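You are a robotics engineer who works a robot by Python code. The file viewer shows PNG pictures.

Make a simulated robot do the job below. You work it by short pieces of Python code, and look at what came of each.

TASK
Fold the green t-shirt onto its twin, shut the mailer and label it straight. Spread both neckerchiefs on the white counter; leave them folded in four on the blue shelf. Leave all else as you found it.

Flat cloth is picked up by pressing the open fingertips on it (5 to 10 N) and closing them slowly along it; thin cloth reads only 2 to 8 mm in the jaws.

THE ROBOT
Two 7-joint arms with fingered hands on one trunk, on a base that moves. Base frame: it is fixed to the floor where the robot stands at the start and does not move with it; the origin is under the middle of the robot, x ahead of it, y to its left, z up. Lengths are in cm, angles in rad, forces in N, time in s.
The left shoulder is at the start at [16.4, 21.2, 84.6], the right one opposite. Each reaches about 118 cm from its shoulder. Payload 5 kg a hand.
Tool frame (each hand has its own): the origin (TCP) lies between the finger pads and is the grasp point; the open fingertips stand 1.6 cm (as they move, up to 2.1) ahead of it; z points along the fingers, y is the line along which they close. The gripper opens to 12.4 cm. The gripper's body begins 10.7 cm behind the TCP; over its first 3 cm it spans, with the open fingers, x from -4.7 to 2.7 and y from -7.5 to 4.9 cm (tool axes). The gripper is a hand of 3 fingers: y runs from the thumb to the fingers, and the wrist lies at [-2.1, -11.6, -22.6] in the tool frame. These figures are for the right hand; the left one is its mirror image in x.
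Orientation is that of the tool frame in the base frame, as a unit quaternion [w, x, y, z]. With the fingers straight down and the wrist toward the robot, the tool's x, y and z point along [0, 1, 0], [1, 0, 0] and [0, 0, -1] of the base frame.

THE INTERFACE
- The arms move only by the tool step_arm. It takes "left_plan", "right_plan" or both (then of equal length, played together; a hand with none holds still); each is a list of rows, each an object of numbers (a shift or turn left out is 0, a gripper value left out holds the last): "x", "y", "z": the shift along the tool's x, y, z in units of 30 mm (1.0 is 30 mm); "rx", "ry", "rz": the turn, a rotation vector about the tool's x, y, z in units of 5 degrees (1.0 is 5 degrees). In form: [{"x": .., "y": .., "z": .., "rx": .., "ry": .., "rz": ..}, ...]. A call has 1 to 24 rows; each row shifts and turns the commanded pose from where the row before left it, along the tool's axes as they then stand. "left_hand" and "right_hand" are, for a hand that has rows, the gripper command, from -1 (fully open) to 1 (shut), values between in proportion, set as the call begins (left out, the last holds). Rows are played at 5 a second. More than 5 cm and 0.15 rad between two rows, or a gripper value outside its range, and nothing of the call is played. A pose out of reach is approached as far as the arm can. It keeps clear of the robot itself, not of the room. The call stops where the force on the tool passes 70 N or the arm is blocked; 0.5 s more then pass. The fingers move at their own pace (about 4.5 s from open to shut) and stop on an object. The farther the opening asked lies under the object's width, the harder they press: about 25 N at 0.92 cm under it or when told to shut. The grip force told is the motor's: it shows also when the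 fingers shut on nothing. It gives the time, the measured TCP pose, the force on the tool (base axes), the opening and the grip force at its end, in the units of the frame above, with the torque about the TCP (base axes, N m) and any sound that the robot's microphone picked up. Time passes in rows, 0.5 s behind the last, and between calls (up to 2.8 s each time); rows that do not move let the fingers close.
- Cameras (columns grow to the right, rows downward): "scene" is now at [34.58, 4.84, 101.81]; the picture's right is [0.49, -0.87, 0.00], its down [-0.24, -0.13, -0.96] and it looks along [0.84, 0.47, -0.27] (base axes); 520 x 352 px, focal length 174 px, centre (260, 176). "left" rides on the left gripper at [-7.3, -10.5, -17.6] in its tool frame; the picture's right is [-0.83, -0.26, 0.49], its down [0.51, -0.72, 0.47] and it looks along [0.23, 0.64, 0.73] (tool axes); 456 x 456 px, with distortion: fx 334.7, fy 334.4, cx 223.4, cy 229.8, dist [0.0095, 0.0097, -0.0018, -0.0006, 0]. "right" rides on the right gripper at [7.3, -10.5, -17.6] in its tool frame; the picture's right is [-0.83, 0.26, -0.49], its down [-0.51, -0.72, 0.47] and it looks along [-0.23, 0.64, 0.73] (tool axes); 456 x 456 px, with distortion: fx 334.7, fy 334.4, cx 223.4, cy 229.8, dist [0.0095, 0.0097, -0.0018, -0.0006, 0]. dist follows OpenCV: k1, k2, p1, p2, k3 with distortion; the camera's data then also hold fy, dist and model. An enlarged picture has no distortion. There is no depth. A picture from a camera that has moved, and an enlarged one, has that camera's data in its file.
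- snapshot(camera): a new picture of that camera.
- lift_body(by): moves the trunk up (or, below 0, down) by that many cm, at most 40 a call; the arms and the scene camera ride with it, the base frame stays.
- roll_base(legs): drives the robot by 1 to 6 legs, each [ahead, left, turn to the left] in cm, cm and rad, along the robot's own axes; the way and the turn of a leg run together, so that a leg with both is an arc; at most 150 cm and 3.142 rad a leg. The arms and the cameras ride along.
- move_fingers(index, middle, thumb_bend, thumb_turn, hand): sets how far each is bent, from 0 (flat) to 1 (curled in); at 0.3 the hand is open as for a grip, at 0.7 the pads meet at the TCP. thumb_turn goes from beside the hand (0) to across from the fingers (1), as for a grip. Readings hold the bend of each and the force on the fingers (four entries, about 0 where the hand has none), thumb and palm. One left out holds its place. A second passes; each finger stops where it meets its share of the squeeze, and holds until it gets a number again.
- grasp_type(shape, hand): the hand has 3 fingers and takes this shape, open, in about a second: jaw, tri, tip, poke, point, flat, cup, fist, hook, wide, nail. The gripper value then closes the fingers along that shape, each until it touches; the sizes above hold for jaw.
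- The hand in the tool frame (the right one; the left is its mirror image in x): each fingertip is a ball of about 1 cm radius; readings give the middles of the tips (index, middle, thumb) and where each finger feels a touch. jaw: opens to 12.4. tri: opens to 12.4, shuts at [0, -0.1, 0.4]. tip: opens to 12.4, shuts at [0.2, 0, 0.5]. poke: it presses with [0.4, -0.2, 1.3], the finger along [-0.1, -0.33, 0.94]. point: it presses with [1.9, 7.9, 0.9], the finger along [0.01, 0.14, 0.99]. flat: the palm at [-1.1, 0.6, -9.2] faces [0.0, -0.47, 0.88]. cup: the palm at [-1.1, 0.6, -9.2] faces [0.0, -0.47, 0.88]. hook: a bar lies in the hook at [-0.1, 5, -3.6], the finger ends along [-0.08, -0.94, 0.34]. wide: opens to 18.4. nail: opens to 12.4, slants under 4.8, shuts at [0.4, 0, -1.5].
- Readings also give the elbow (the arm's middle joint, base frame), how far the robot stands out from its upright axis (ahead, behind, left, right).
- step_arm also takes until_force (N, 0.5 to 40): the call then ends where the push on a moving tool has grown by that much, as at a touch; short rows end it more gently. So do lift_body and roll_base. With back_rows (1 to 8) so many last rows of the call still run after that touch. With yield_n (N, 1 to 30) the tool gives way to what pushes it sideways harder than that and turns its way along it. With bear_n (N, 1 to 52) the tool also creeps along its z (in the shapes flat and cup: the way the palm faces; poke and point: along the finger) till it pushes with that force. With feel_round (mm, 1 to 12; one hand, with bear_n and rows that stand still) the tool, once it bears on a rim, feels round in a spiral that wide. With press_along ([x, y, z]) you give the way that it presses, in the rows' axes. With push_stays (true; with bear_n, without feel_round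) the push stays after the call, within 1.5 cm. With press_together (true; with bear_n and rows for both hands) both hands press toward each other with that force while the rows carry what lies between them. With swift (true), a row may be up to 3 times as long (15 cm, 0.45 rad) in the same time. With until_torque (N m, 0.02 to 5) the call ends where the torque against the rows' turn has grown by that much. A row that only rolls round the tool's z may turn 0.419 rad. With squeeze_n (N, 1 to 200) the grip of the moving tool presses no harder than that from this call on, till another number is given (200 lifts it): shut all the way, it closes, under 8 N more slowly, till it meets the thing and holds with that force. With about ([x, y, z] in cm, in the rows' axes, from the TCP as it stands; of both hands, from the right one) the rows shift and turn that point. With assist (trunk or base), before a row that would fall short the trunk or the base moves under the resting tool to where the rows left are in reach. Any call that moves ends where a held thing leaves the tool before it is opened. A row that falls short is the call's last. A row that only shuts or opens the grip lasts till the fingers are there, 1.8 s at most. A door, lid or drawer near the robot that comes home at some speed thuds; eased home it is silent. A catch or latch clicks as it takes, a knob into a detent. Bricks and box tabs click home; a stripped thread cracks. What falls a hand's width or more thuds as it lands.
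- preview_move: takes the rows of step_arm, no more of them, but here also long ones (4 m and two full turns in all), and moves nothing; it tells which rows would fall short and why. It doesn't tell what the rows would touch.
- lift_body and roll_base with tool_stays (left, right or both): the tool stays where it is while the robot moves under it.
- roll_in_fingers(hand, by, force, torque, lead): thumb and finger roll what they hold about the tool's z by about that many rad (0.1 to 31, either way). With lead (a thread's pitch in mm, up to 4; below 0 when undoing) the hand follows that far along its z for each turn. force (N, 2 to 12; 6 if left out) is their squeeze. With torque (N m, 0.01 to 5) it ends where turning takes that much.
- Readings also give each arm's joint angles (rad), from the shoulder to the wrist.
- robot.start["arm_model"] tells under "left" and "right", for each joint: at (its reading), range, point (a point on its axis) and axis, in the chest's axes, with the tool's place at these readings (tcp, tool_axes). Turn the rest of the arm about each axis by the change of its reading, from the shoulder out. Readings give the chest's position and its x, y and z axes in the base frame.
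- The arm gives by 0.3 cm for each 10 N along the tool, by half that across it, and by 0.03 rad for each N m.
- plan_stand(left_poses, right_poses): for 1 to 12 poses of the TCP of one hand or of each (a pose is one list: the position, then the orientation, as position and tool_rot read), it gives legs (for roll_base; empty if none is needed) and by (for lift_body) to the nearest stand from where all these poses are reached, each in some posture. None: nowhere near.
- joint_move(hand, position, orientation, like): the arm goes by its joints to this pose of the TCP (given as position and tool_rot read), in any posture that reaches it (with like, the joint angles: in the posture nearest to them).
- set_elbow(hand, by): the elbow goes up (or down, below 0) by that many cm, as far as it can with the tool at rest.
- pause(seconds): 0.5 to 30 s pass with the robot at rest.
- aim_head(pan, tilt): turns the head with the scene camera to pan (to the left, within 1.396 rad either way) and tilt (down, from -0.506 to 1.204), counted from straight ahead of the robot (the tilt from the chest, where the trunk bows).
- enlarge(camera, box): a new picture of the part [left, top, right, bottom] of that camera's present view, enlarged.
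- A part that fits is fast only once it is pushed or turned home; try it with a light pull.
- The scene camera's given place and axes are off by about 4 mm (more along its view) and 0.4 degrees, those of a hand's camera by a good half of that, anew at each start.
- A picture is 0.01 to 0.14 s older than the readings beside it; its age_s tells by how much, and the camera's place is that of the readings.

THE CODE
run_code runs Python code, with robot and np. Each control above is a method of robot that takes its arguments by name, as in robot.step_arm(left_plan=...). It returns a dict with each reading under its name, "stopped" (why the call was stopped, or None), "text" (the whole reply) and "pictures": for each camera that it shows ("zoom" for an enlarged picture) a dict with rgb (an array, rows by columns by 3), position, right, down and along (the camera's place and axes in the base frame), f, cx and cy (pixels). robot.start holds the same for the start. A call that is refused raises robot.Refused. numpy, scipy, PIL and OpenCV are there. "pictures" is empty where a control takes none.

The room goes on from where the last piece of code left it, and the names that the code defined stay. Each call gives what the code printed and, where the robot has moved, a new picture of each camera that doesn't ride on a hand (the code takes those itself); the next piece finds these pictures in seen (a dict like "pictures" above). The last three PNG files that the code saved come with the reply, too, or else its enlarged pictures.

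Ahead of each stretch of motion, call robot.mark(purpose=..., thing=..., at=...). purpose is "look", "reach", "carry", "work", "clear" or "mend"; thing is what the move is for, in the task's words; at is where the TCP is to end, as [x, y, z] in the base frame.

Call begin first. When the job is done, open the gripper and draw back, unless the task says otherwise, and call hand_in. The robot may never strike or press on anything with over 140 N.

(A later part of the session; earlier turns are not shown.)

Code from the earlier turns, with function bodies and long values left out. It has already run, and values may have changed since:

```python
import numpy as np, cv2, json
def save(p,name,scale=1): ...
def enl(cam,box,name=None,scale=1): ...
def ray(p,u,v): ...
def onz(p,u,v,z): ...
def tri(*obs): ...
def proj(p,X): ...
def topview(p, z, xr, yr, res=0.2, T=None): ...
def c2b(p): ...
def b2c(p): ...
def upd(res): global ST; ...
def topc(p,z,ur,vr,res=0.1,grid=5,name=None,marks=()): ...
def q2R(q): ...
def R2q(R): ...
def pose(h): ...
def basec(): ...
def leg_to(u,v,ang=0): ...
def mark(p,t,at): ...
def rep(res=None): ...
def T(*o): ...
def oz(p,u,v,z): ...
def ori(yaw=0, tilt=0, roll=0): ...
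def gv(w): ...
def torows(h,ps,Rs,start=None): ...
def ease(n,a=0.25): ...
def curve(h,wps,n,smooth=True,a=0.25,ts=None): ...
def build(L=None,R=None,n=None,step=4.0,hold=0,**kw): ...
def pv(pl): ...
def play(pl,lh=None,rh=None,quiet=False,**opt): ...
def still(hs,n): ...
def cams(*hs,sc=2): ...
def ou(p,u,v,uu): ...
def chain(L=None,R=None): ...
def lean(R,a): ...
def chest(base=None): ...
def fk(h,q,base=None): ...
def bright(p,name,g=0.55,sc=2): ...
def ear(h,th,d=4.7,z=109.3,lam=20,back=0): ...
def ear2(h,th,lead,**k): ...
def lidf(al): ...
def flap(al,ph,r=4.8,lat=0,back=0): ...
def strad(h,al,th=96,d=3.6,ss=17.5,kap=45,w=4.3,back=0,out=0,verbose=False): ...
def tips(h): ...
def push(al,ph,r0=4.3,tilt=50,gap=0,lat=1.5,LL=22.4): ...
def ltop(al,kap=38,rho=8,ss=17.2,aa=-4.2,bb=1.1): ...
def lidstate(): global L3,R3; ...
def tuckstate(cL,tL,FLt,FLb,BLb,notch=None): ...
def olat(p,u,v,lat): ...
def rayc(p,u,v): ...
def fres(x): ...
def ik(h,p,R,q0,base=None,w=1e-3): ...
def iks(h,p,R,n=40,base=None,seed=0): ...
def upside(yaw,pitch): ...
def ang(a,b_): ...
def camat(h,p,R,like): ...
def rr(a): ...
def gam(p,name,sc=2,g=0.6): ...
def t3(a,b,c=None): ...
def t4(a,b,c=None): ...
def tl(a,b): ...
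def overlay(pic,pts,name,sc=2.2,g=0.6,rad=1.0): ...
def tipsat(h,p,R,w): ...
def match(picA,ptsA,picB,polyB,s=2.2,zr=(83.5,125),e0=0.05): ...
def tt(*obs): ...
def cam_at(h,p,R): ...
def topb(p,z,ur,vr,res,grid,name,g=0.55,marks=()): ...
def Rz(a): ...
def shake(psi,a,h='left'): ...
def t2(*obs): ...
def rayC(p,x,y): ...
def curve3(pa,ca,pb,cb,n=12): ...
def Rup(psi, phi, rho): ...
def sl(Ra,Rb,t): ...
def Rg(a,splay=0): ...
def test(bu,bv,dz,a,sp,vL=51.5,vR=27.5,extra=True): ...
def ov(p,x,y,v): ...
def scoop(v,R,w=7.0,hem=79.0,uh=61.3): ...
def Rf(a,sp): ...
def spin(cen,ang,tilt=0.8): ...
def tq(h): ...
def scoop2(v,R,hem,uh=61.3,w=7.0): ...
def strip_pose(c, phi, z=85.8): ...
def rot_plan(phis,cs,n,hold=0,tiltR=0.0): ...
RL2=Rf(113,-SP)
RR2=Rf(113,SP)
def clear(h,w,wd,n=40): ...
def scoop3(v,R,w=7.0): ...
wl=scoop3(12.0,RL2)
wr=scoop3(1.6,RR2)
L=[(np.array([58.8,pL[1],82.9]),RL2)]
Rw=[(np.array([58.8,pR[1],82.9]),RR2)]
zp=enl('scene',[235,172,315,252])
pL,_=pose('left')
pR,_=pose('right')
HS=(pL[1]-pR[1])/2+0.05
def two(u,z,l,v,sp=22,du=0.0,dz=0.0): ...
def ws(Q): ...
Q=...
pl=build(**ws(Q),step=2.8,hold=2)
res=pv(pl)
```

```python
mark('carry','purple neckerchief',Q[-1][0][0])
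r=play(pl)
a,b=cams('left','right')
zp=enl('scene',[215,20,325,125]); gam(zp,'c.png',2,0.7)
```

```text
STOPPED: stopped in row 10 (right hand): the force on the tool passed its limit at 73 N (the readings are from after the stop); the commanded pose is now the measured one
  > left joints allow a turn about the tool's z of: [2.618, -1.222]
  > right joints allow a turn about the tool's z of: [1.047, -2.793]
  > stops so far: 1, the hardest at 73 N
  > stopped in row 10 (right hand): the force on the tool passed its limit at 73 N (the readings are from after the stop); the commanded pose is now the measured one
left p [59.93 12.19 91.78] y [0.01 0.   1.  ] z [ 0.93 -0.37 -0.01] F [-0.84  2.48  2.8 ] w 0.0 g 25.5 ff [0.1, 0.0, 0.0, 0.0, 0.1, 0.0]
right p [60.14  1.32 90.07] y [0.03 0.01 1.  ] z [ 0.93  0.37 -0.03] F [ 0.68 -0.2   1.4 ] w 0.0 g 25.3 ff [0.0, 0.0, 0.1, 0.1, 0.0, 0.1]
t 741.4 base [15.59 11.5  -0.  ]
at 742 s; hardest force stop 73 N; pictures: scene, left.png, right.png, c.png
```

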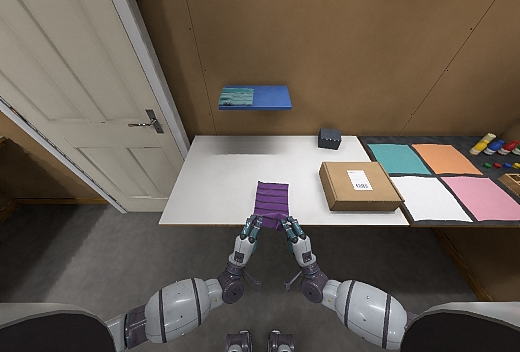

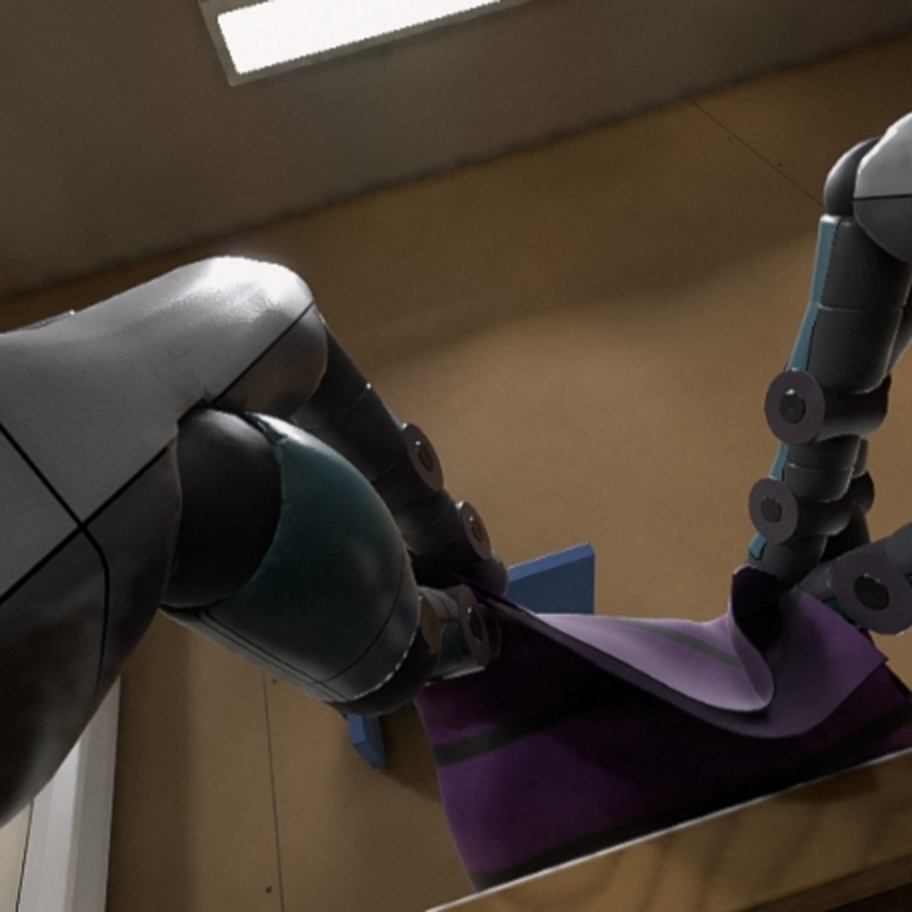

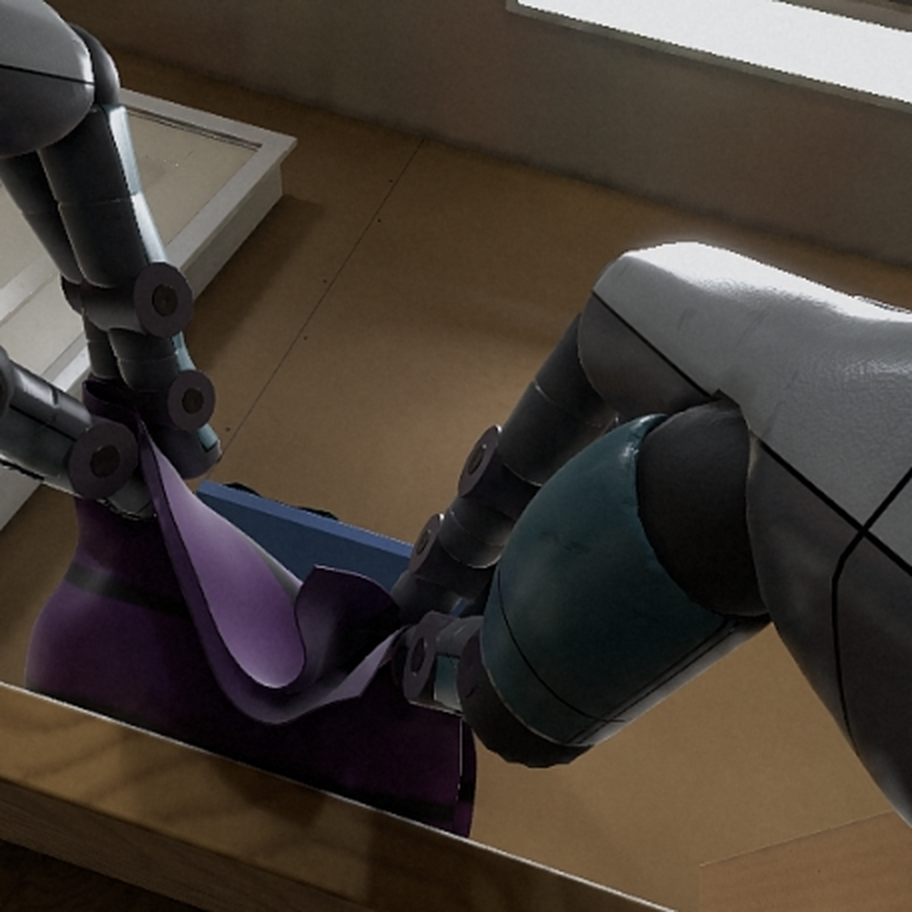

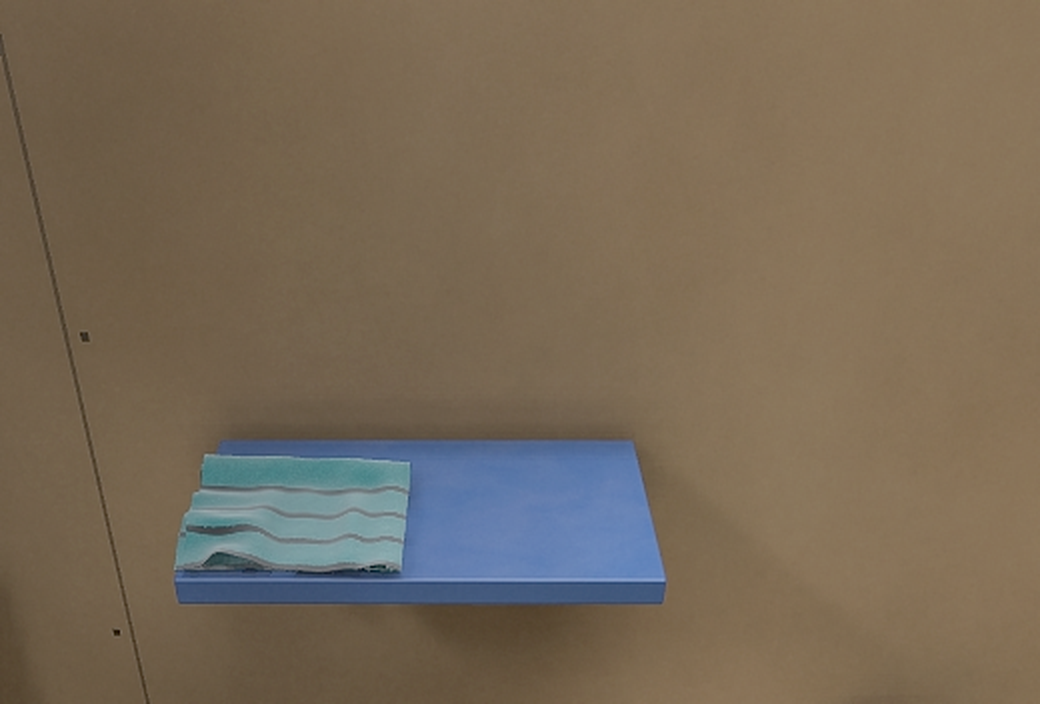

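```python
print(r['text'])
zp=enl('scene',[240,175,305,240]); gam(zp,'c.png',2,0.7)
z1=enl('right',[0,200,256,456]); gam(z1,'a.png',2,0.5)
z2=enl('left',[200,200,456,456]); gam(z2,'b.png',2,0.5)
print(tips('left'),tips('right'))
```

```text
time: 741.4
left_position: [49.39, 36.06, 91.78]
left_tool_rot: [0.487, 0.487, 0.515, 0.51]
left_contact_force: [-1.8, 1.9, 2.8]
left_wrist_torque: [0.17, 0.62, -0.27]
left_width: 0.0
left_grip_force: 25.5
left_shape: jaw
left_bend: [0.7, 0.72, 0.69, 1.0]
left_finger forces: [0.1, 0.0, 0.0, 0.0, 0.1, 0.0]
left_fingertips: [[-0.83, 0.22, 0.51], [1.49, 0.02, 0.36], [0.1, -1.31, 0.42]]
left_joint angles: [0.241, 0.656, -1.173, 1.838, -2.178, -1.196, 2.361]
left_elbow: [-5.19, 62.8, 97.08]
right_position: [54.11, 26.27, 90.07]
right_tool_rot: [0.257, 0.268, 0.665, 0.648]
right_contact_force: [0.7, 0.1, 1.4]
right_wrist_torque: [-0.17, 0.13, 0.01]
right_width: 0.0
right_grip_force: 25.3
right_shape: jaw
right_bend: [0.73, 0.74, 0.62, 1.0]
right_finger forces: [0.0, 0.0, 0.1, 0.1, 0.0, 0.1]
right_fingertips: [[0.76, -0.67, 0.1], [-1.54, -0.66, -0.06], [-0.04, -2.13, 0.26]]
right_joint angles: [0.152, 0.787, -1.051, 1.827, -2.215, -1.22, 2.529]
right_elbow: [33.8, -29.91, 100.81]
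left joints allow a turn about the tool's z of: [2.618, -1.222]
right joints allow a turn about the tool's z of: [1.047, -2.793]
trunk travel left (down, up): [-55.1, 1.3]
robot x, y, heading: [9.38, 16.95, 0.427]
stands out: [47.0, 26.0, 56.0, 62.0]
chest position: [9.2, 16.89, 137.2]
chest axes: [[0.8961, 0.41, -0.17], [-0.4161, 0.9093, 0.0002], [0.1547, 0.0705, 0.9854]]
head pan, tilt: [-0.002, 0.852]
stops so far: 1, the hardest at 73 N
stopped in row 10 (right hand): the force on the tool passed its limit at 73 N (the readings are from after the stop); the commanded pose is now the measured one
[[60.09 11.23 92.  ]
 [60.81 13.44 91.79]
 [60.34 12.12 90.47]] [[59.93  2.06 89.4 ]
 [60.63 -0.13 89.4 ]
 [60.33  1.37 87.93]]
at 746 s; pictures: c.png, a.png, b.png
```

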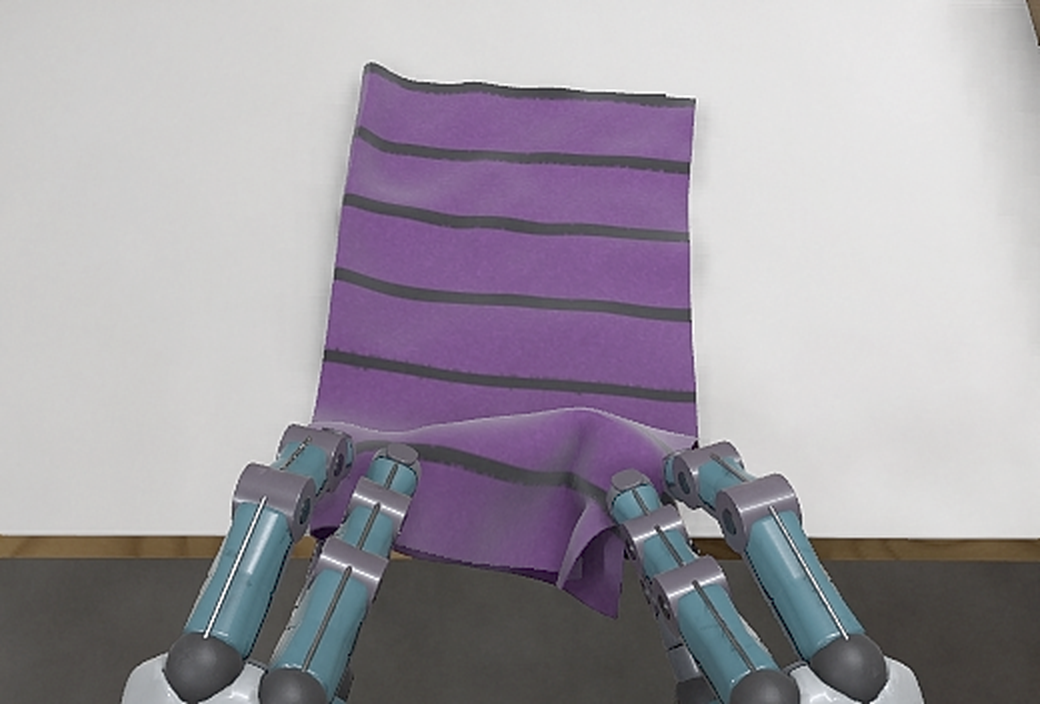

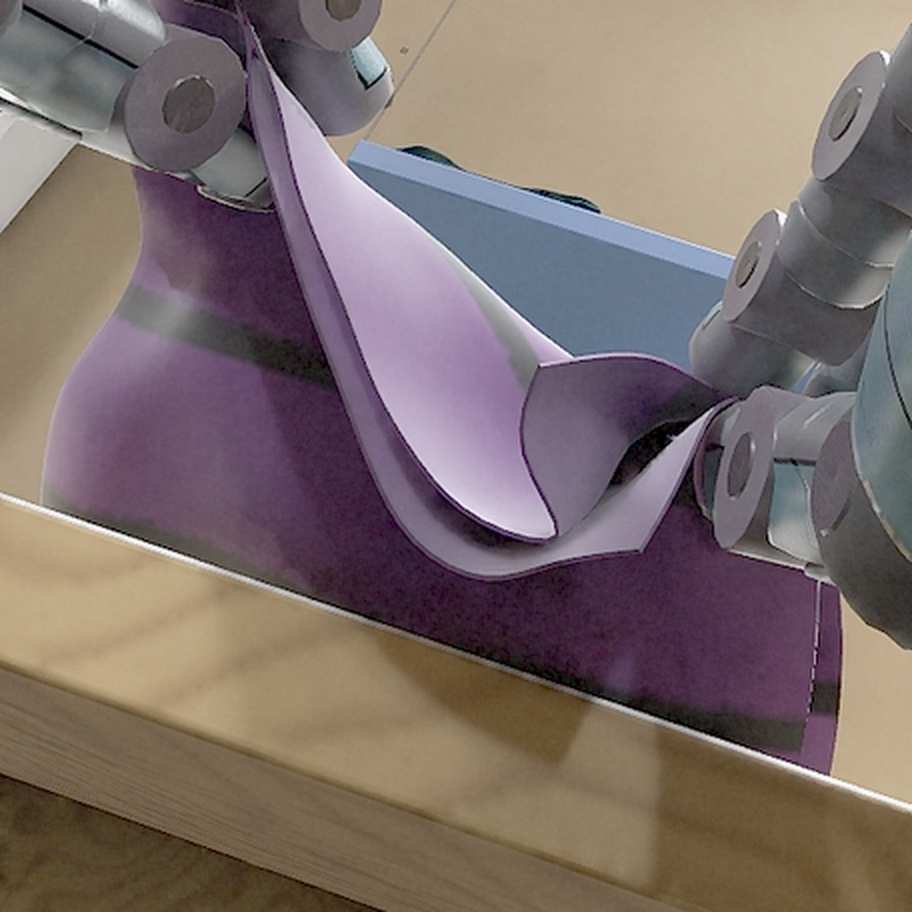

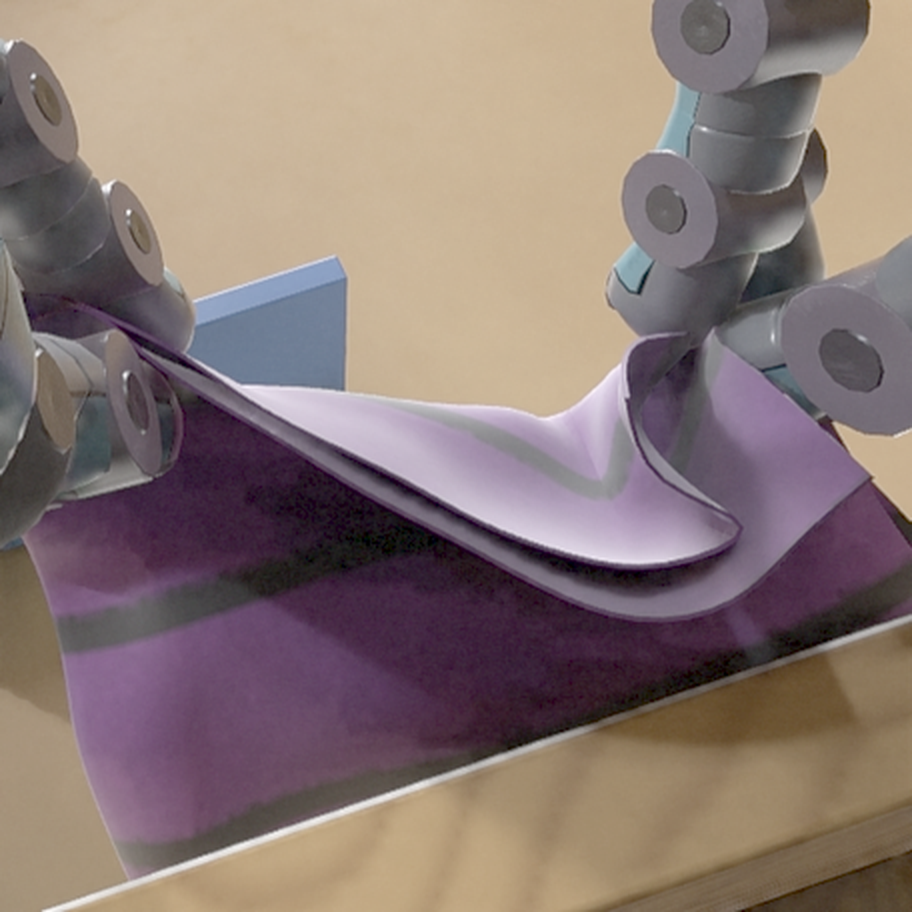

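```python
print('bottom corner',t2((z1,641,550),(z2,872,478)), t2((z1,641,550),(zp,614,617)))
print('top corner',t2((z1,540,367),(z2,685,335)), t2((z1,540,367),(zp,592,500)))
print('far',oz(zp,366/2,64/2,85.2),oz(zp,696/2,100/2,84.5),'sides',oz(zp,322/2,358/2,84.6),oz(zp,695/2,397/2,84.5))
z3=enl('right',[160,250,260,370]); gam(z3,'a.png',2,0.45)
z4=enl('left',[340,230,456,346]); gam(z4,'b.png',2,0.45)
z5=enl('scene',[268,208,296,236]); gam(z5,'c.png',2,0.6)
rep()
```

```text
bottom corner (array([57.3,  2.7, 85.1]), array([0.19, 0.19])) (array([57.8,  2.8, 85. ]), array([0.08, 0.08]))
top corner (array([55.4,  4.7, 86.6]), array([0.47, 0.47])) (array([60.6,  4.8, 88.4]), array([0.99, 0.99]))
far [84.42 12.28 85.2 ] [82.81 -2.99 84.5 ] sides [69.12 14.04 84.6 ] [67.32 -1.24 84.5 ]
left p [59.93 12.19 91.78] y [0.01 0.   1.  ] z [ 0.93 -0.37 -0.01] F [-0.84  2.48  2.8 ] w 0.0 g 25.5 ff [0.1, 0.0, 0.0, 0.0, 0.1, 0.0]
right p [60.14  1.32 90.07] y [0.03 0.01 1.  ] z [ 0.93  0.37 -0.03] F [ 0.68 -0.2   1.4 ] w 0.0 g 25.3 ff [0.0, 0.0, 0.1, 0.1, 0.0, 0.1]
t 741.4 base [15.59 11.5  -0.  ]
at 750 s; pictures: a.png, b.png, c.png
```

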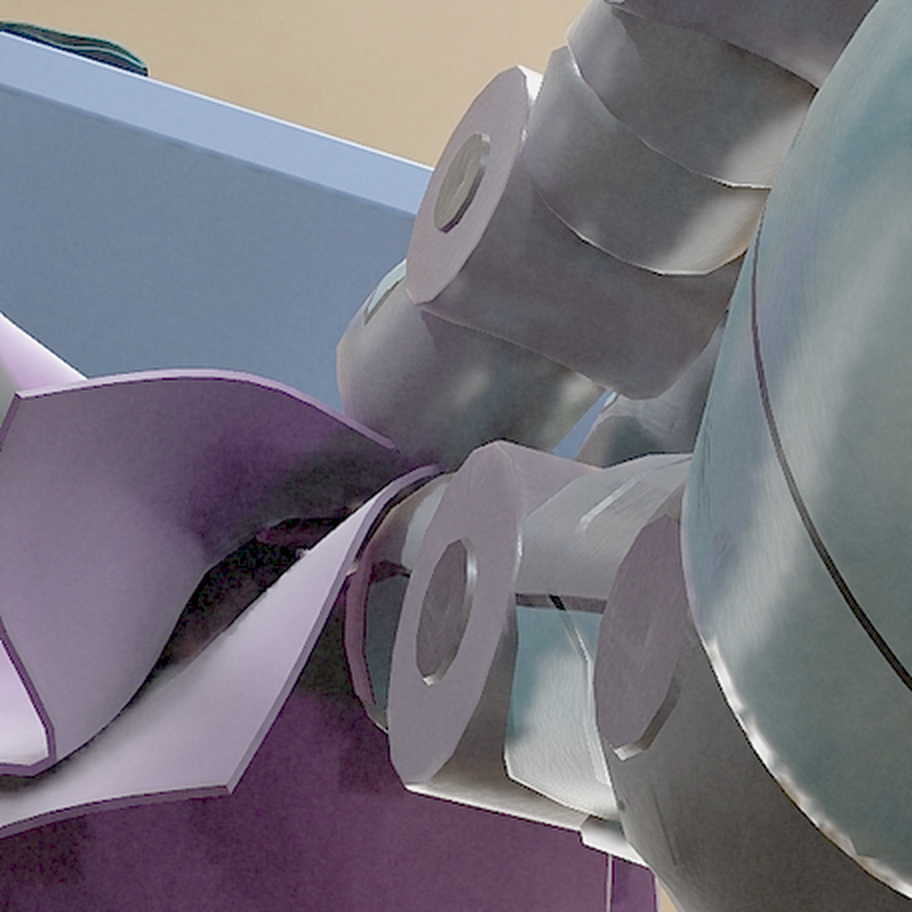

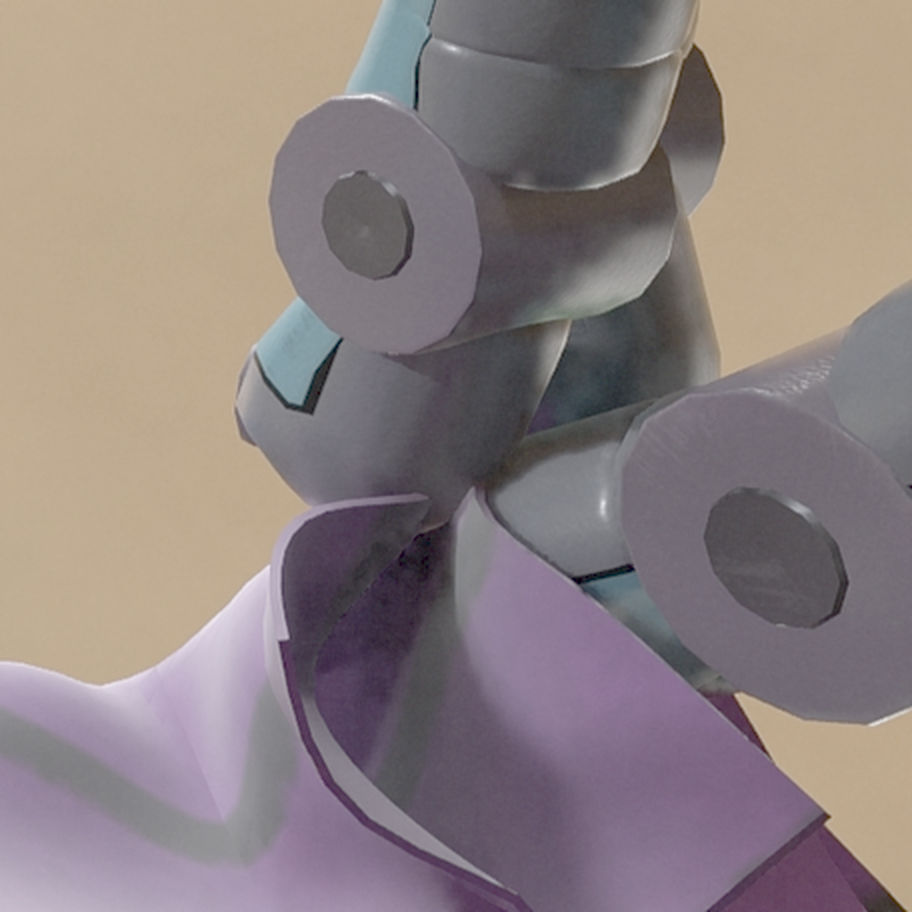

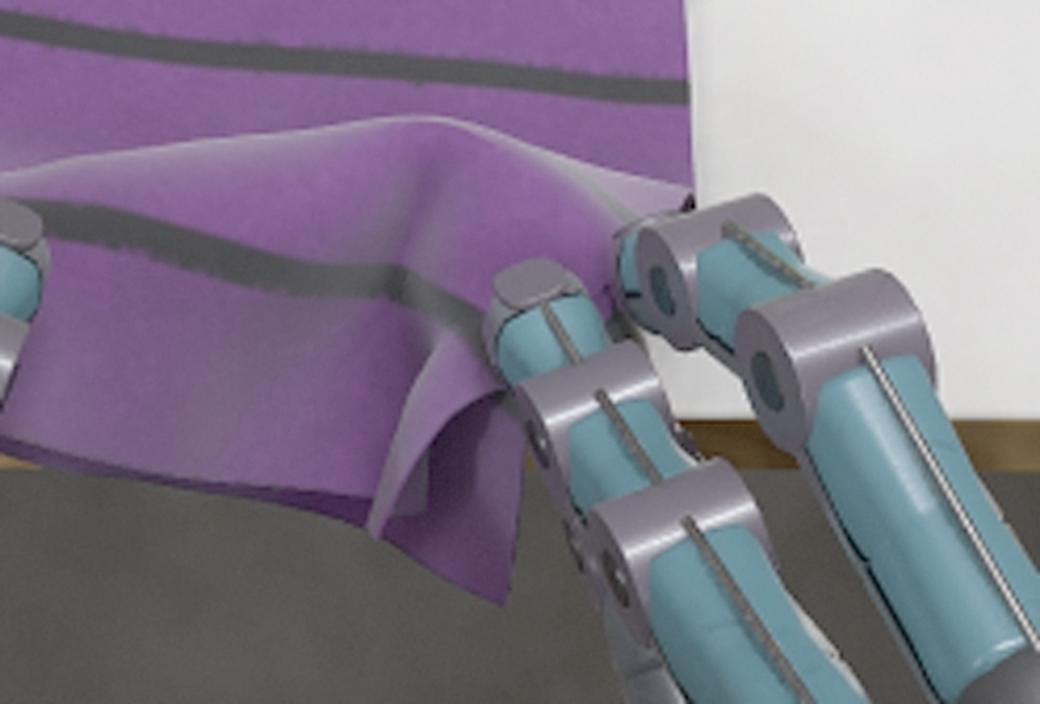

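```python
L=[(np.array([58.0,12.3,88.0]),Rf(98,-22)),(np.array([56.8,12.3,84.4]),Rf(106,-22))]
Rw=[(np.array([58.0,0.3,87.8]),Rf(98,22)),(np.array([56.6,-0.4,85.0]),Rf(106,22))]
mark('mend','purple neckerchief',Rw[-1][0])
pl=build(L=L,R=Rw,step=1.2,hold=1)
res=pv(pl)
r=play(pl,until_force=15)
a,b=cams('left','right')
zp=enl('scene',[240,180,305,245]); gam(zp,'c.png',2,0.7)
```

```text
preview 10 rows: every row is in reach
left fingertips at the last pose, as now bent (base frame): [[46.8, 33.8, 84.6], [46.6, 36.3, 84.6], [47.0, 35.0, 83.2]]
right fingertips at the last pose, as now bent (base frame): [[51.0, 23.9, 84.2], [52.6, 22.3, 84.6], [52.1, 23.5, 82.8]]
  > left joints allow a turn about the tool's z of: [2.793, -0.873]
  > right joints allow a turn about the tool's z of: [0.698, -3.142]
  > stops so far: 1, the hardest at 73 N
left p [56.63 12.24 84.33] y [-0.27  0.    0.96] z [ 0.89 -0.38  0.25] F [0.04 0.09 0.4 ] w 0.0 g 24.7 ff [0.1, 0.0, 0.0, 0.0, 0.0, 0.0]
right p [56.32 -0.35 84.69] y [-0.27  0.    0.96] z [0.89 0.38 0.25] F [0.31 0.19 0.1 ] w 0.1 g 11.2 ff [0.1, 0.1, 0.0, 0.0, 0.1, 0.1]
t 753.5 base [15.59 11.5  -0.  ]
at 754 s; pictures: scene, left.png, right.png, c.png
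```

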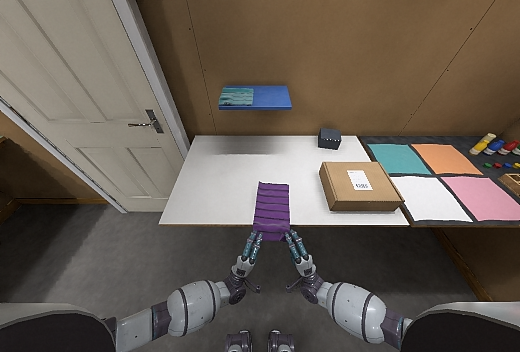

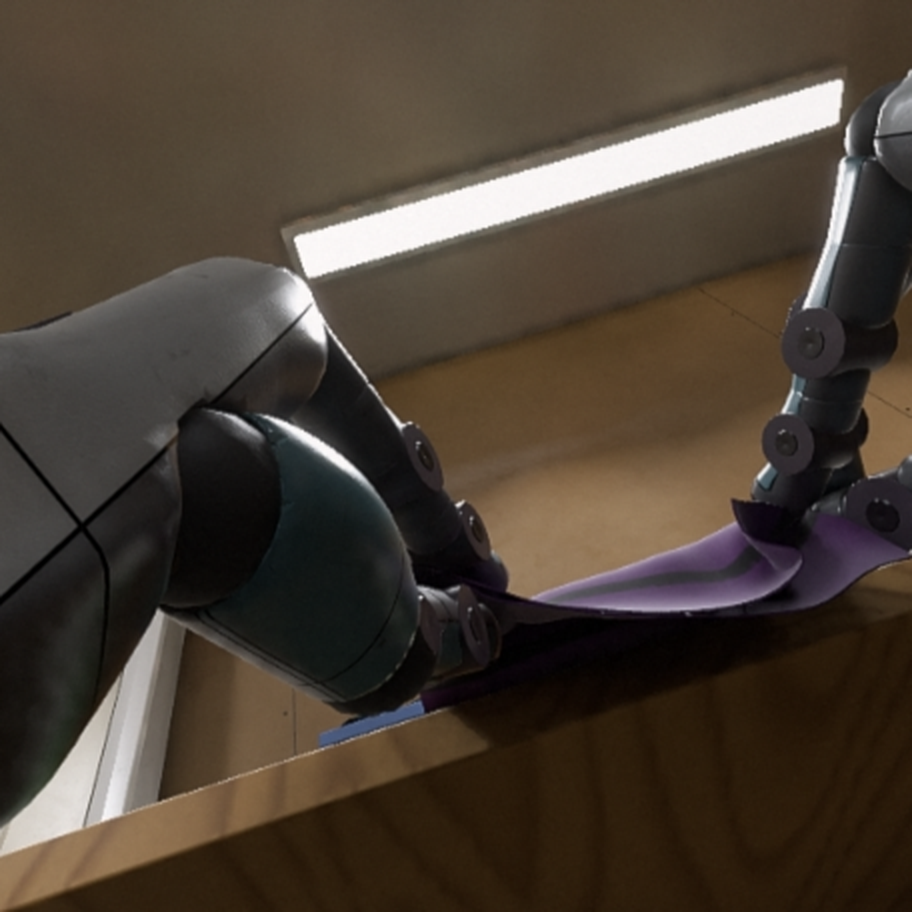

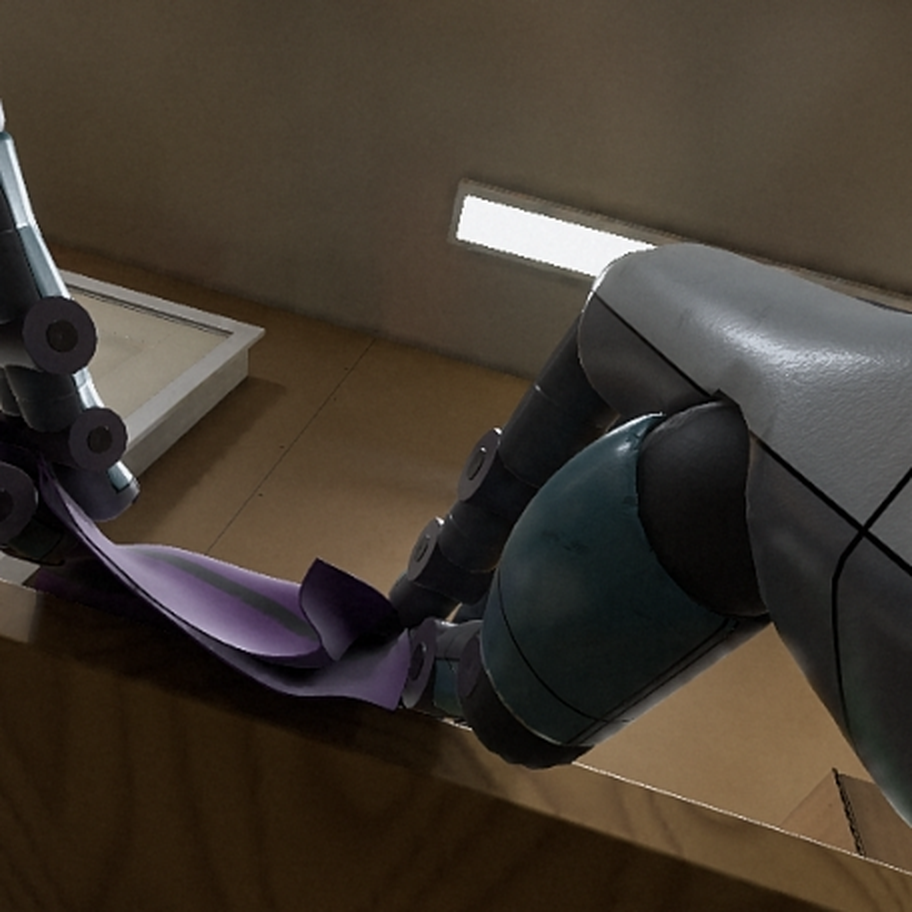

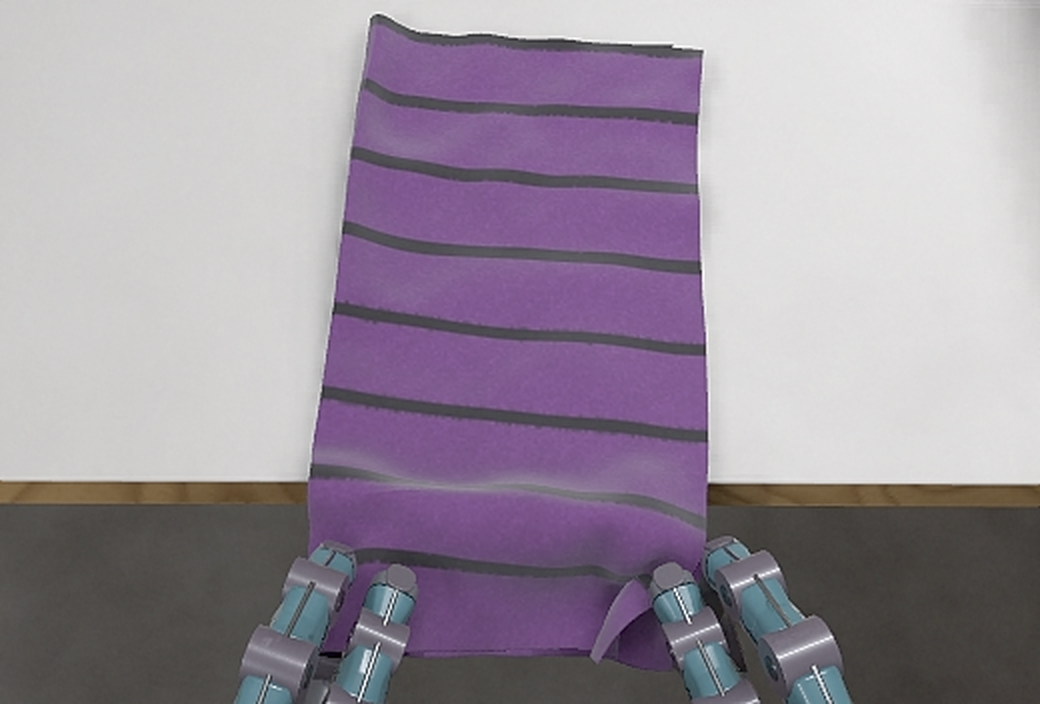

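```python
pR,RRc=pose('right')
Rw=[(pR+[0,0.1,0.1],Rf(107,22)),(np.array([56.3,0.8,84.4]),Rf(109,22)),(np.array([56.3,1.7,84.2]),Rf(110,22))]
mark('mend','purple neckerchief',Rw[-1][0])
pl=build(R=Rw,n=10,hold=2,ts=[0,0.45,0.75,1.0]) if False else build(R=Rw[:1],n=4)
r=play(pl,rh=gv(6),quiet=True)
pl=build(R=Rw[1:],n=5,hold=1)
r=play(pl)
a,b=cams('left','right'); print(tips('right'))
zp=enl('scene',[240,180,305,245]); gam(zp,'c.png',2,0.7)
```

```text
> right joints allow a turn about the tool's z of: [0.698, -3.142]
  > stops so far: 1, the hardest at 73 N
left p [56.59 12.25 84.31] y [-0.27  0.    0.96] z [ 0.89 -0.38  0.25] F [-0.2   0.53  0.3 ] w 0.0 g 24.7 ff [0.1, 0.0, 0.0, 0.1, 0.0, 0.0]
right p [56.32  1.67 84.25] y [-0.34  0.    0.94] z [0.87 0.37 0.32] F [ 0.31 -0.03  0.6 ] w 5.8 g 0.1 ff [0.0, 0.0, 0.1, 0.0, 0.0, 0.0]
t 756.9 base [15.59 11.5  -0.  ]
[[55.12  2.64 87.95]
 [55.97  0.44 88.33]
 [57.99  1.8  80.49]]
at 758 s; pictures: scene, left.png, right.png, c.png
```

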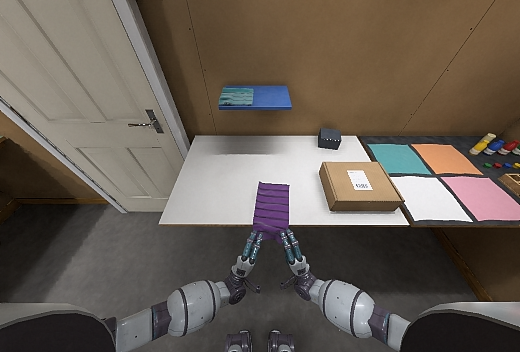

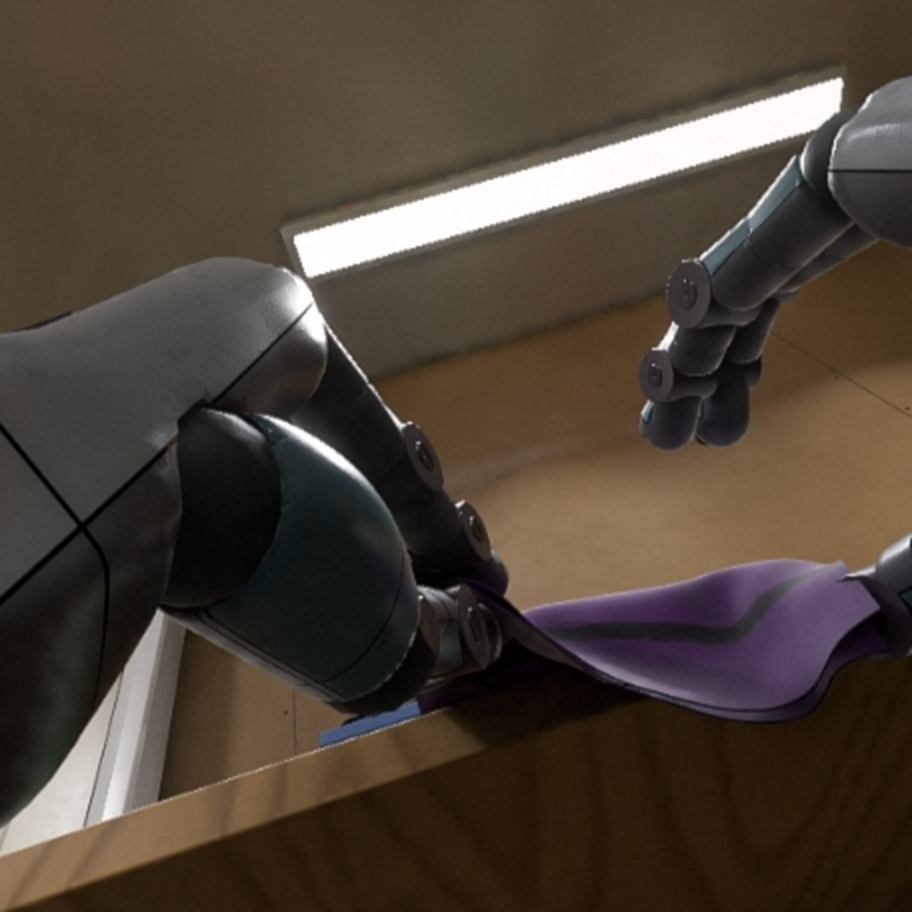

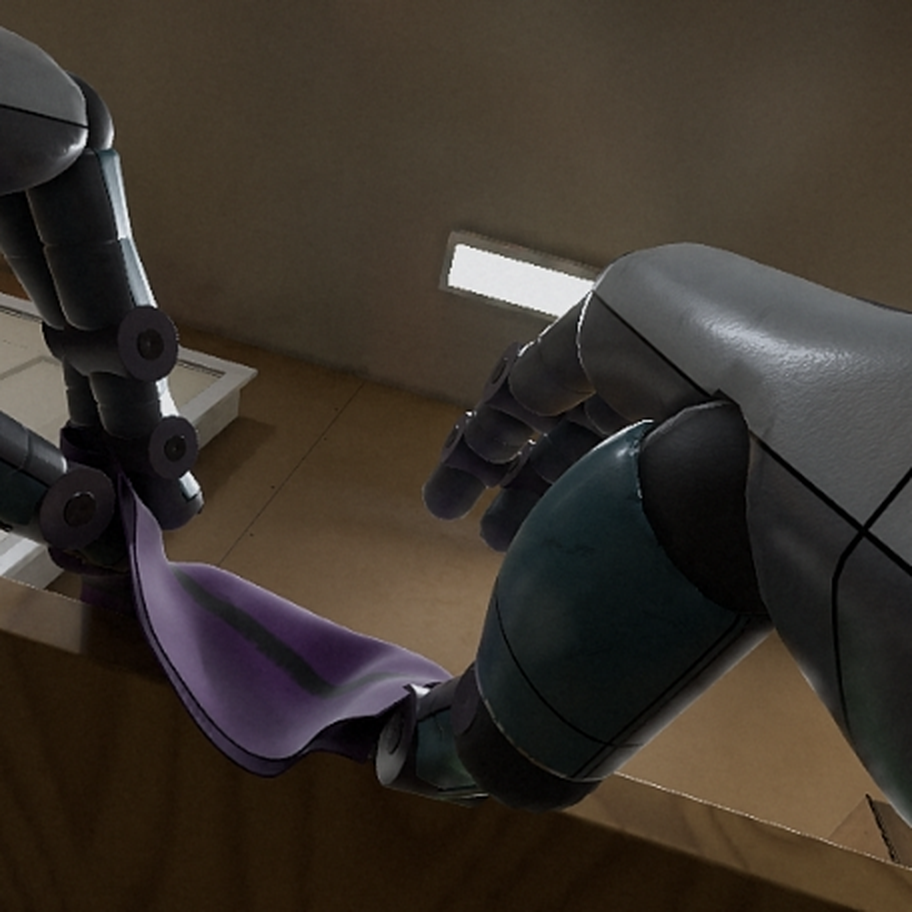

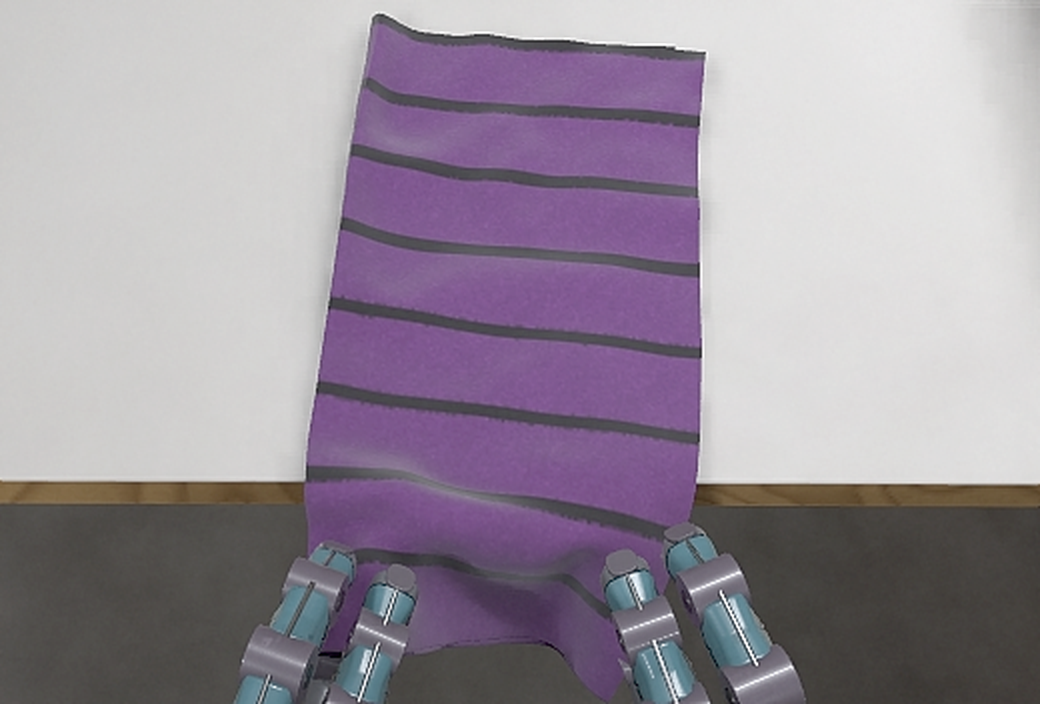

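```python
Rw=[(np.array([55.6,0.9,81.0]),Rf(112,22)),(np.array([55.0,1.2,77.6]),RR2)]
mark('mend','purple neckerchief',Rw[-1][0])
pl=build(R=Rw,step=1.3,hold=1)
r=play(pl,rh=gv(7))
a,b=cams('left','right'); print(tips('right'))
zp=enl('scene',[240,180,305,245]); gam(zp,'c.png',2,0.7)
```

```text
> right joints allow a turn about the tool's z of: [0.524, -3.142]
  > stops so far: 1, the hardest at 73 N
left p [56.59 12.26 84.31] y [-0.27  0.    0.96] z [ 0.89 -0.38  0.25] F [-0.06  0.58  0.2 ] w 0.0 g 25.4 ff [0.0, 0.0, 0.0, 0.0, 0.0, 0.1]
right p [54.99  1.19 77.61] y [-0.39 -0.    0.92] z [0.85 0.38 0.36] F [ 0.13  0.27 -0.1 ] w 6.89 g 0.2 ff [0.1, 0.0, 0.1, 0.0, 0.0, 0.0]
t 759.5 base [15.59 11.5  -0.  ]
[[53.38  2.24 81.73]
 [54.25 -0.06 82.16]
 [57.    1.34 73.49]]
at 760 s; pictures: scene, left.png, right.png, c.png
```

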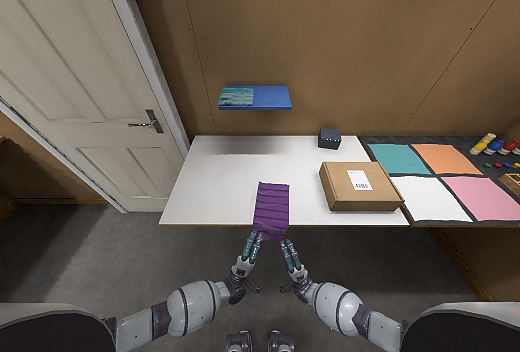

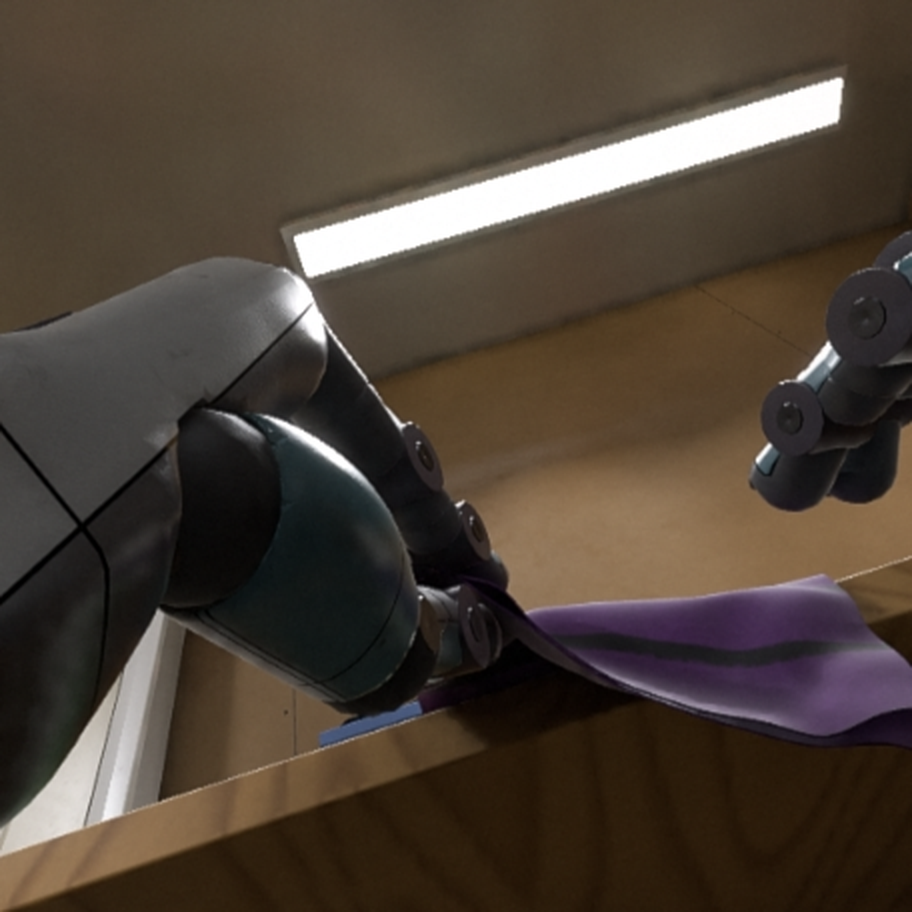

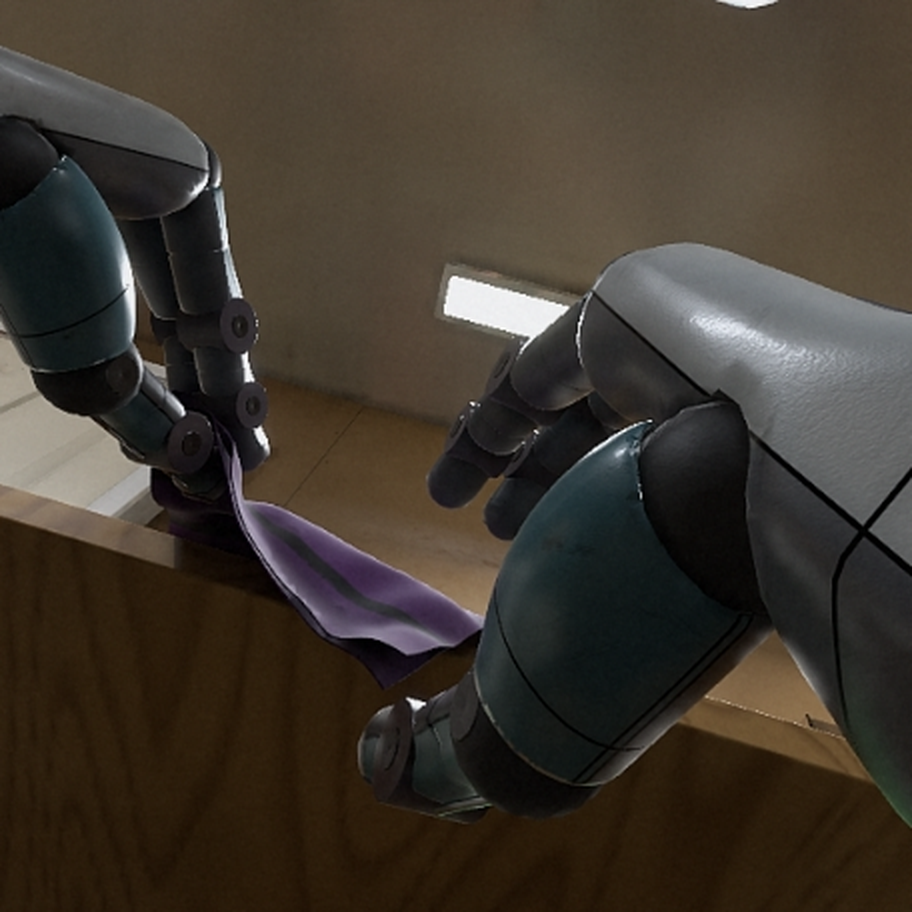

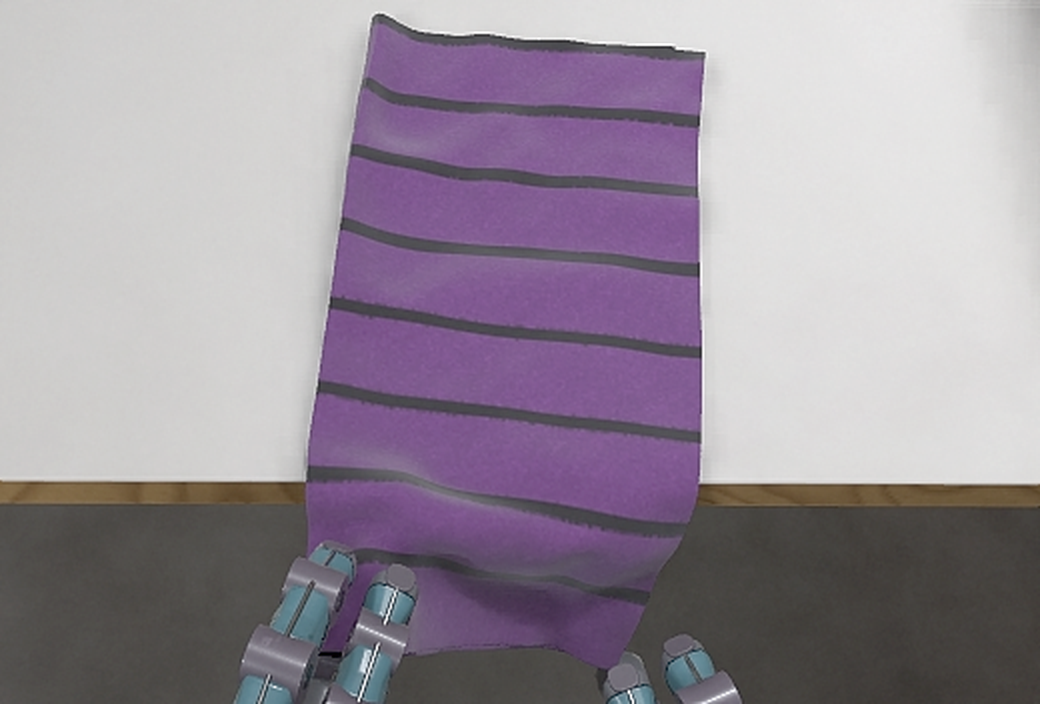

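```python
print('top corner',t2((b,408,654),(zp,612,672)),'stripe end',t2((b,440,645),(zp,647,598)), t2((b,440,645),(a,868,645)))
print('hem',curve3(zp,[(440,652),(480,648),(520,646),(560,650),(590,663)],b,[(240,500),(250,545),(285,595),(325,632),(345,639),(375,641),(408,654)]))
print('stripe',curve3(zp,[(450,567),(490,576),(530,580),(570,584),(610,594)],b,[(255,513),(295,545),(335,582),(365,603),(400,615),(440,645)]))
for u in (57,58,59,60): print(ou(b,387/2,686/2,u).round(1))
print(tips('left'))
```

```text
top corner (array([56.8,  2.2, 76.6]), array([0.12, 0.12])) stripe end (array([58.7,  1.1, 79.5]), array([0.06, 0.06])) (array([58.7,  1.1, 79.7]), array([0.07, 0.07]))
hem [[56.3  9.3 80.1  0. ]
 [57.   7.7 78.7  0. ]
 [57.5  6.  77.8  0. ]
 [57.5  4.4 77.2  0. ]
 [57.1  3.2 77.   0. ]]
stripe [[58.5  9.  82.9  0. ]
 [58.6  7.4 82.   0. ]
 [58.7  5.8 81.2  0. ]
 [58.8  4.2 80.6  0. ]
 [58.6  2.5 80.2  0. ]]
[57.   2.3 75.3]
[58.   2.4 76.2]
[59.   2.5 77.2]
[60.   2.5 78.1]
[[56.69 11.3  84.57]
 [57.45 13.51 84.57]
 [57.36 12.19 83.16]]
at 760 s; pictures: none, as the robot has not moved
```

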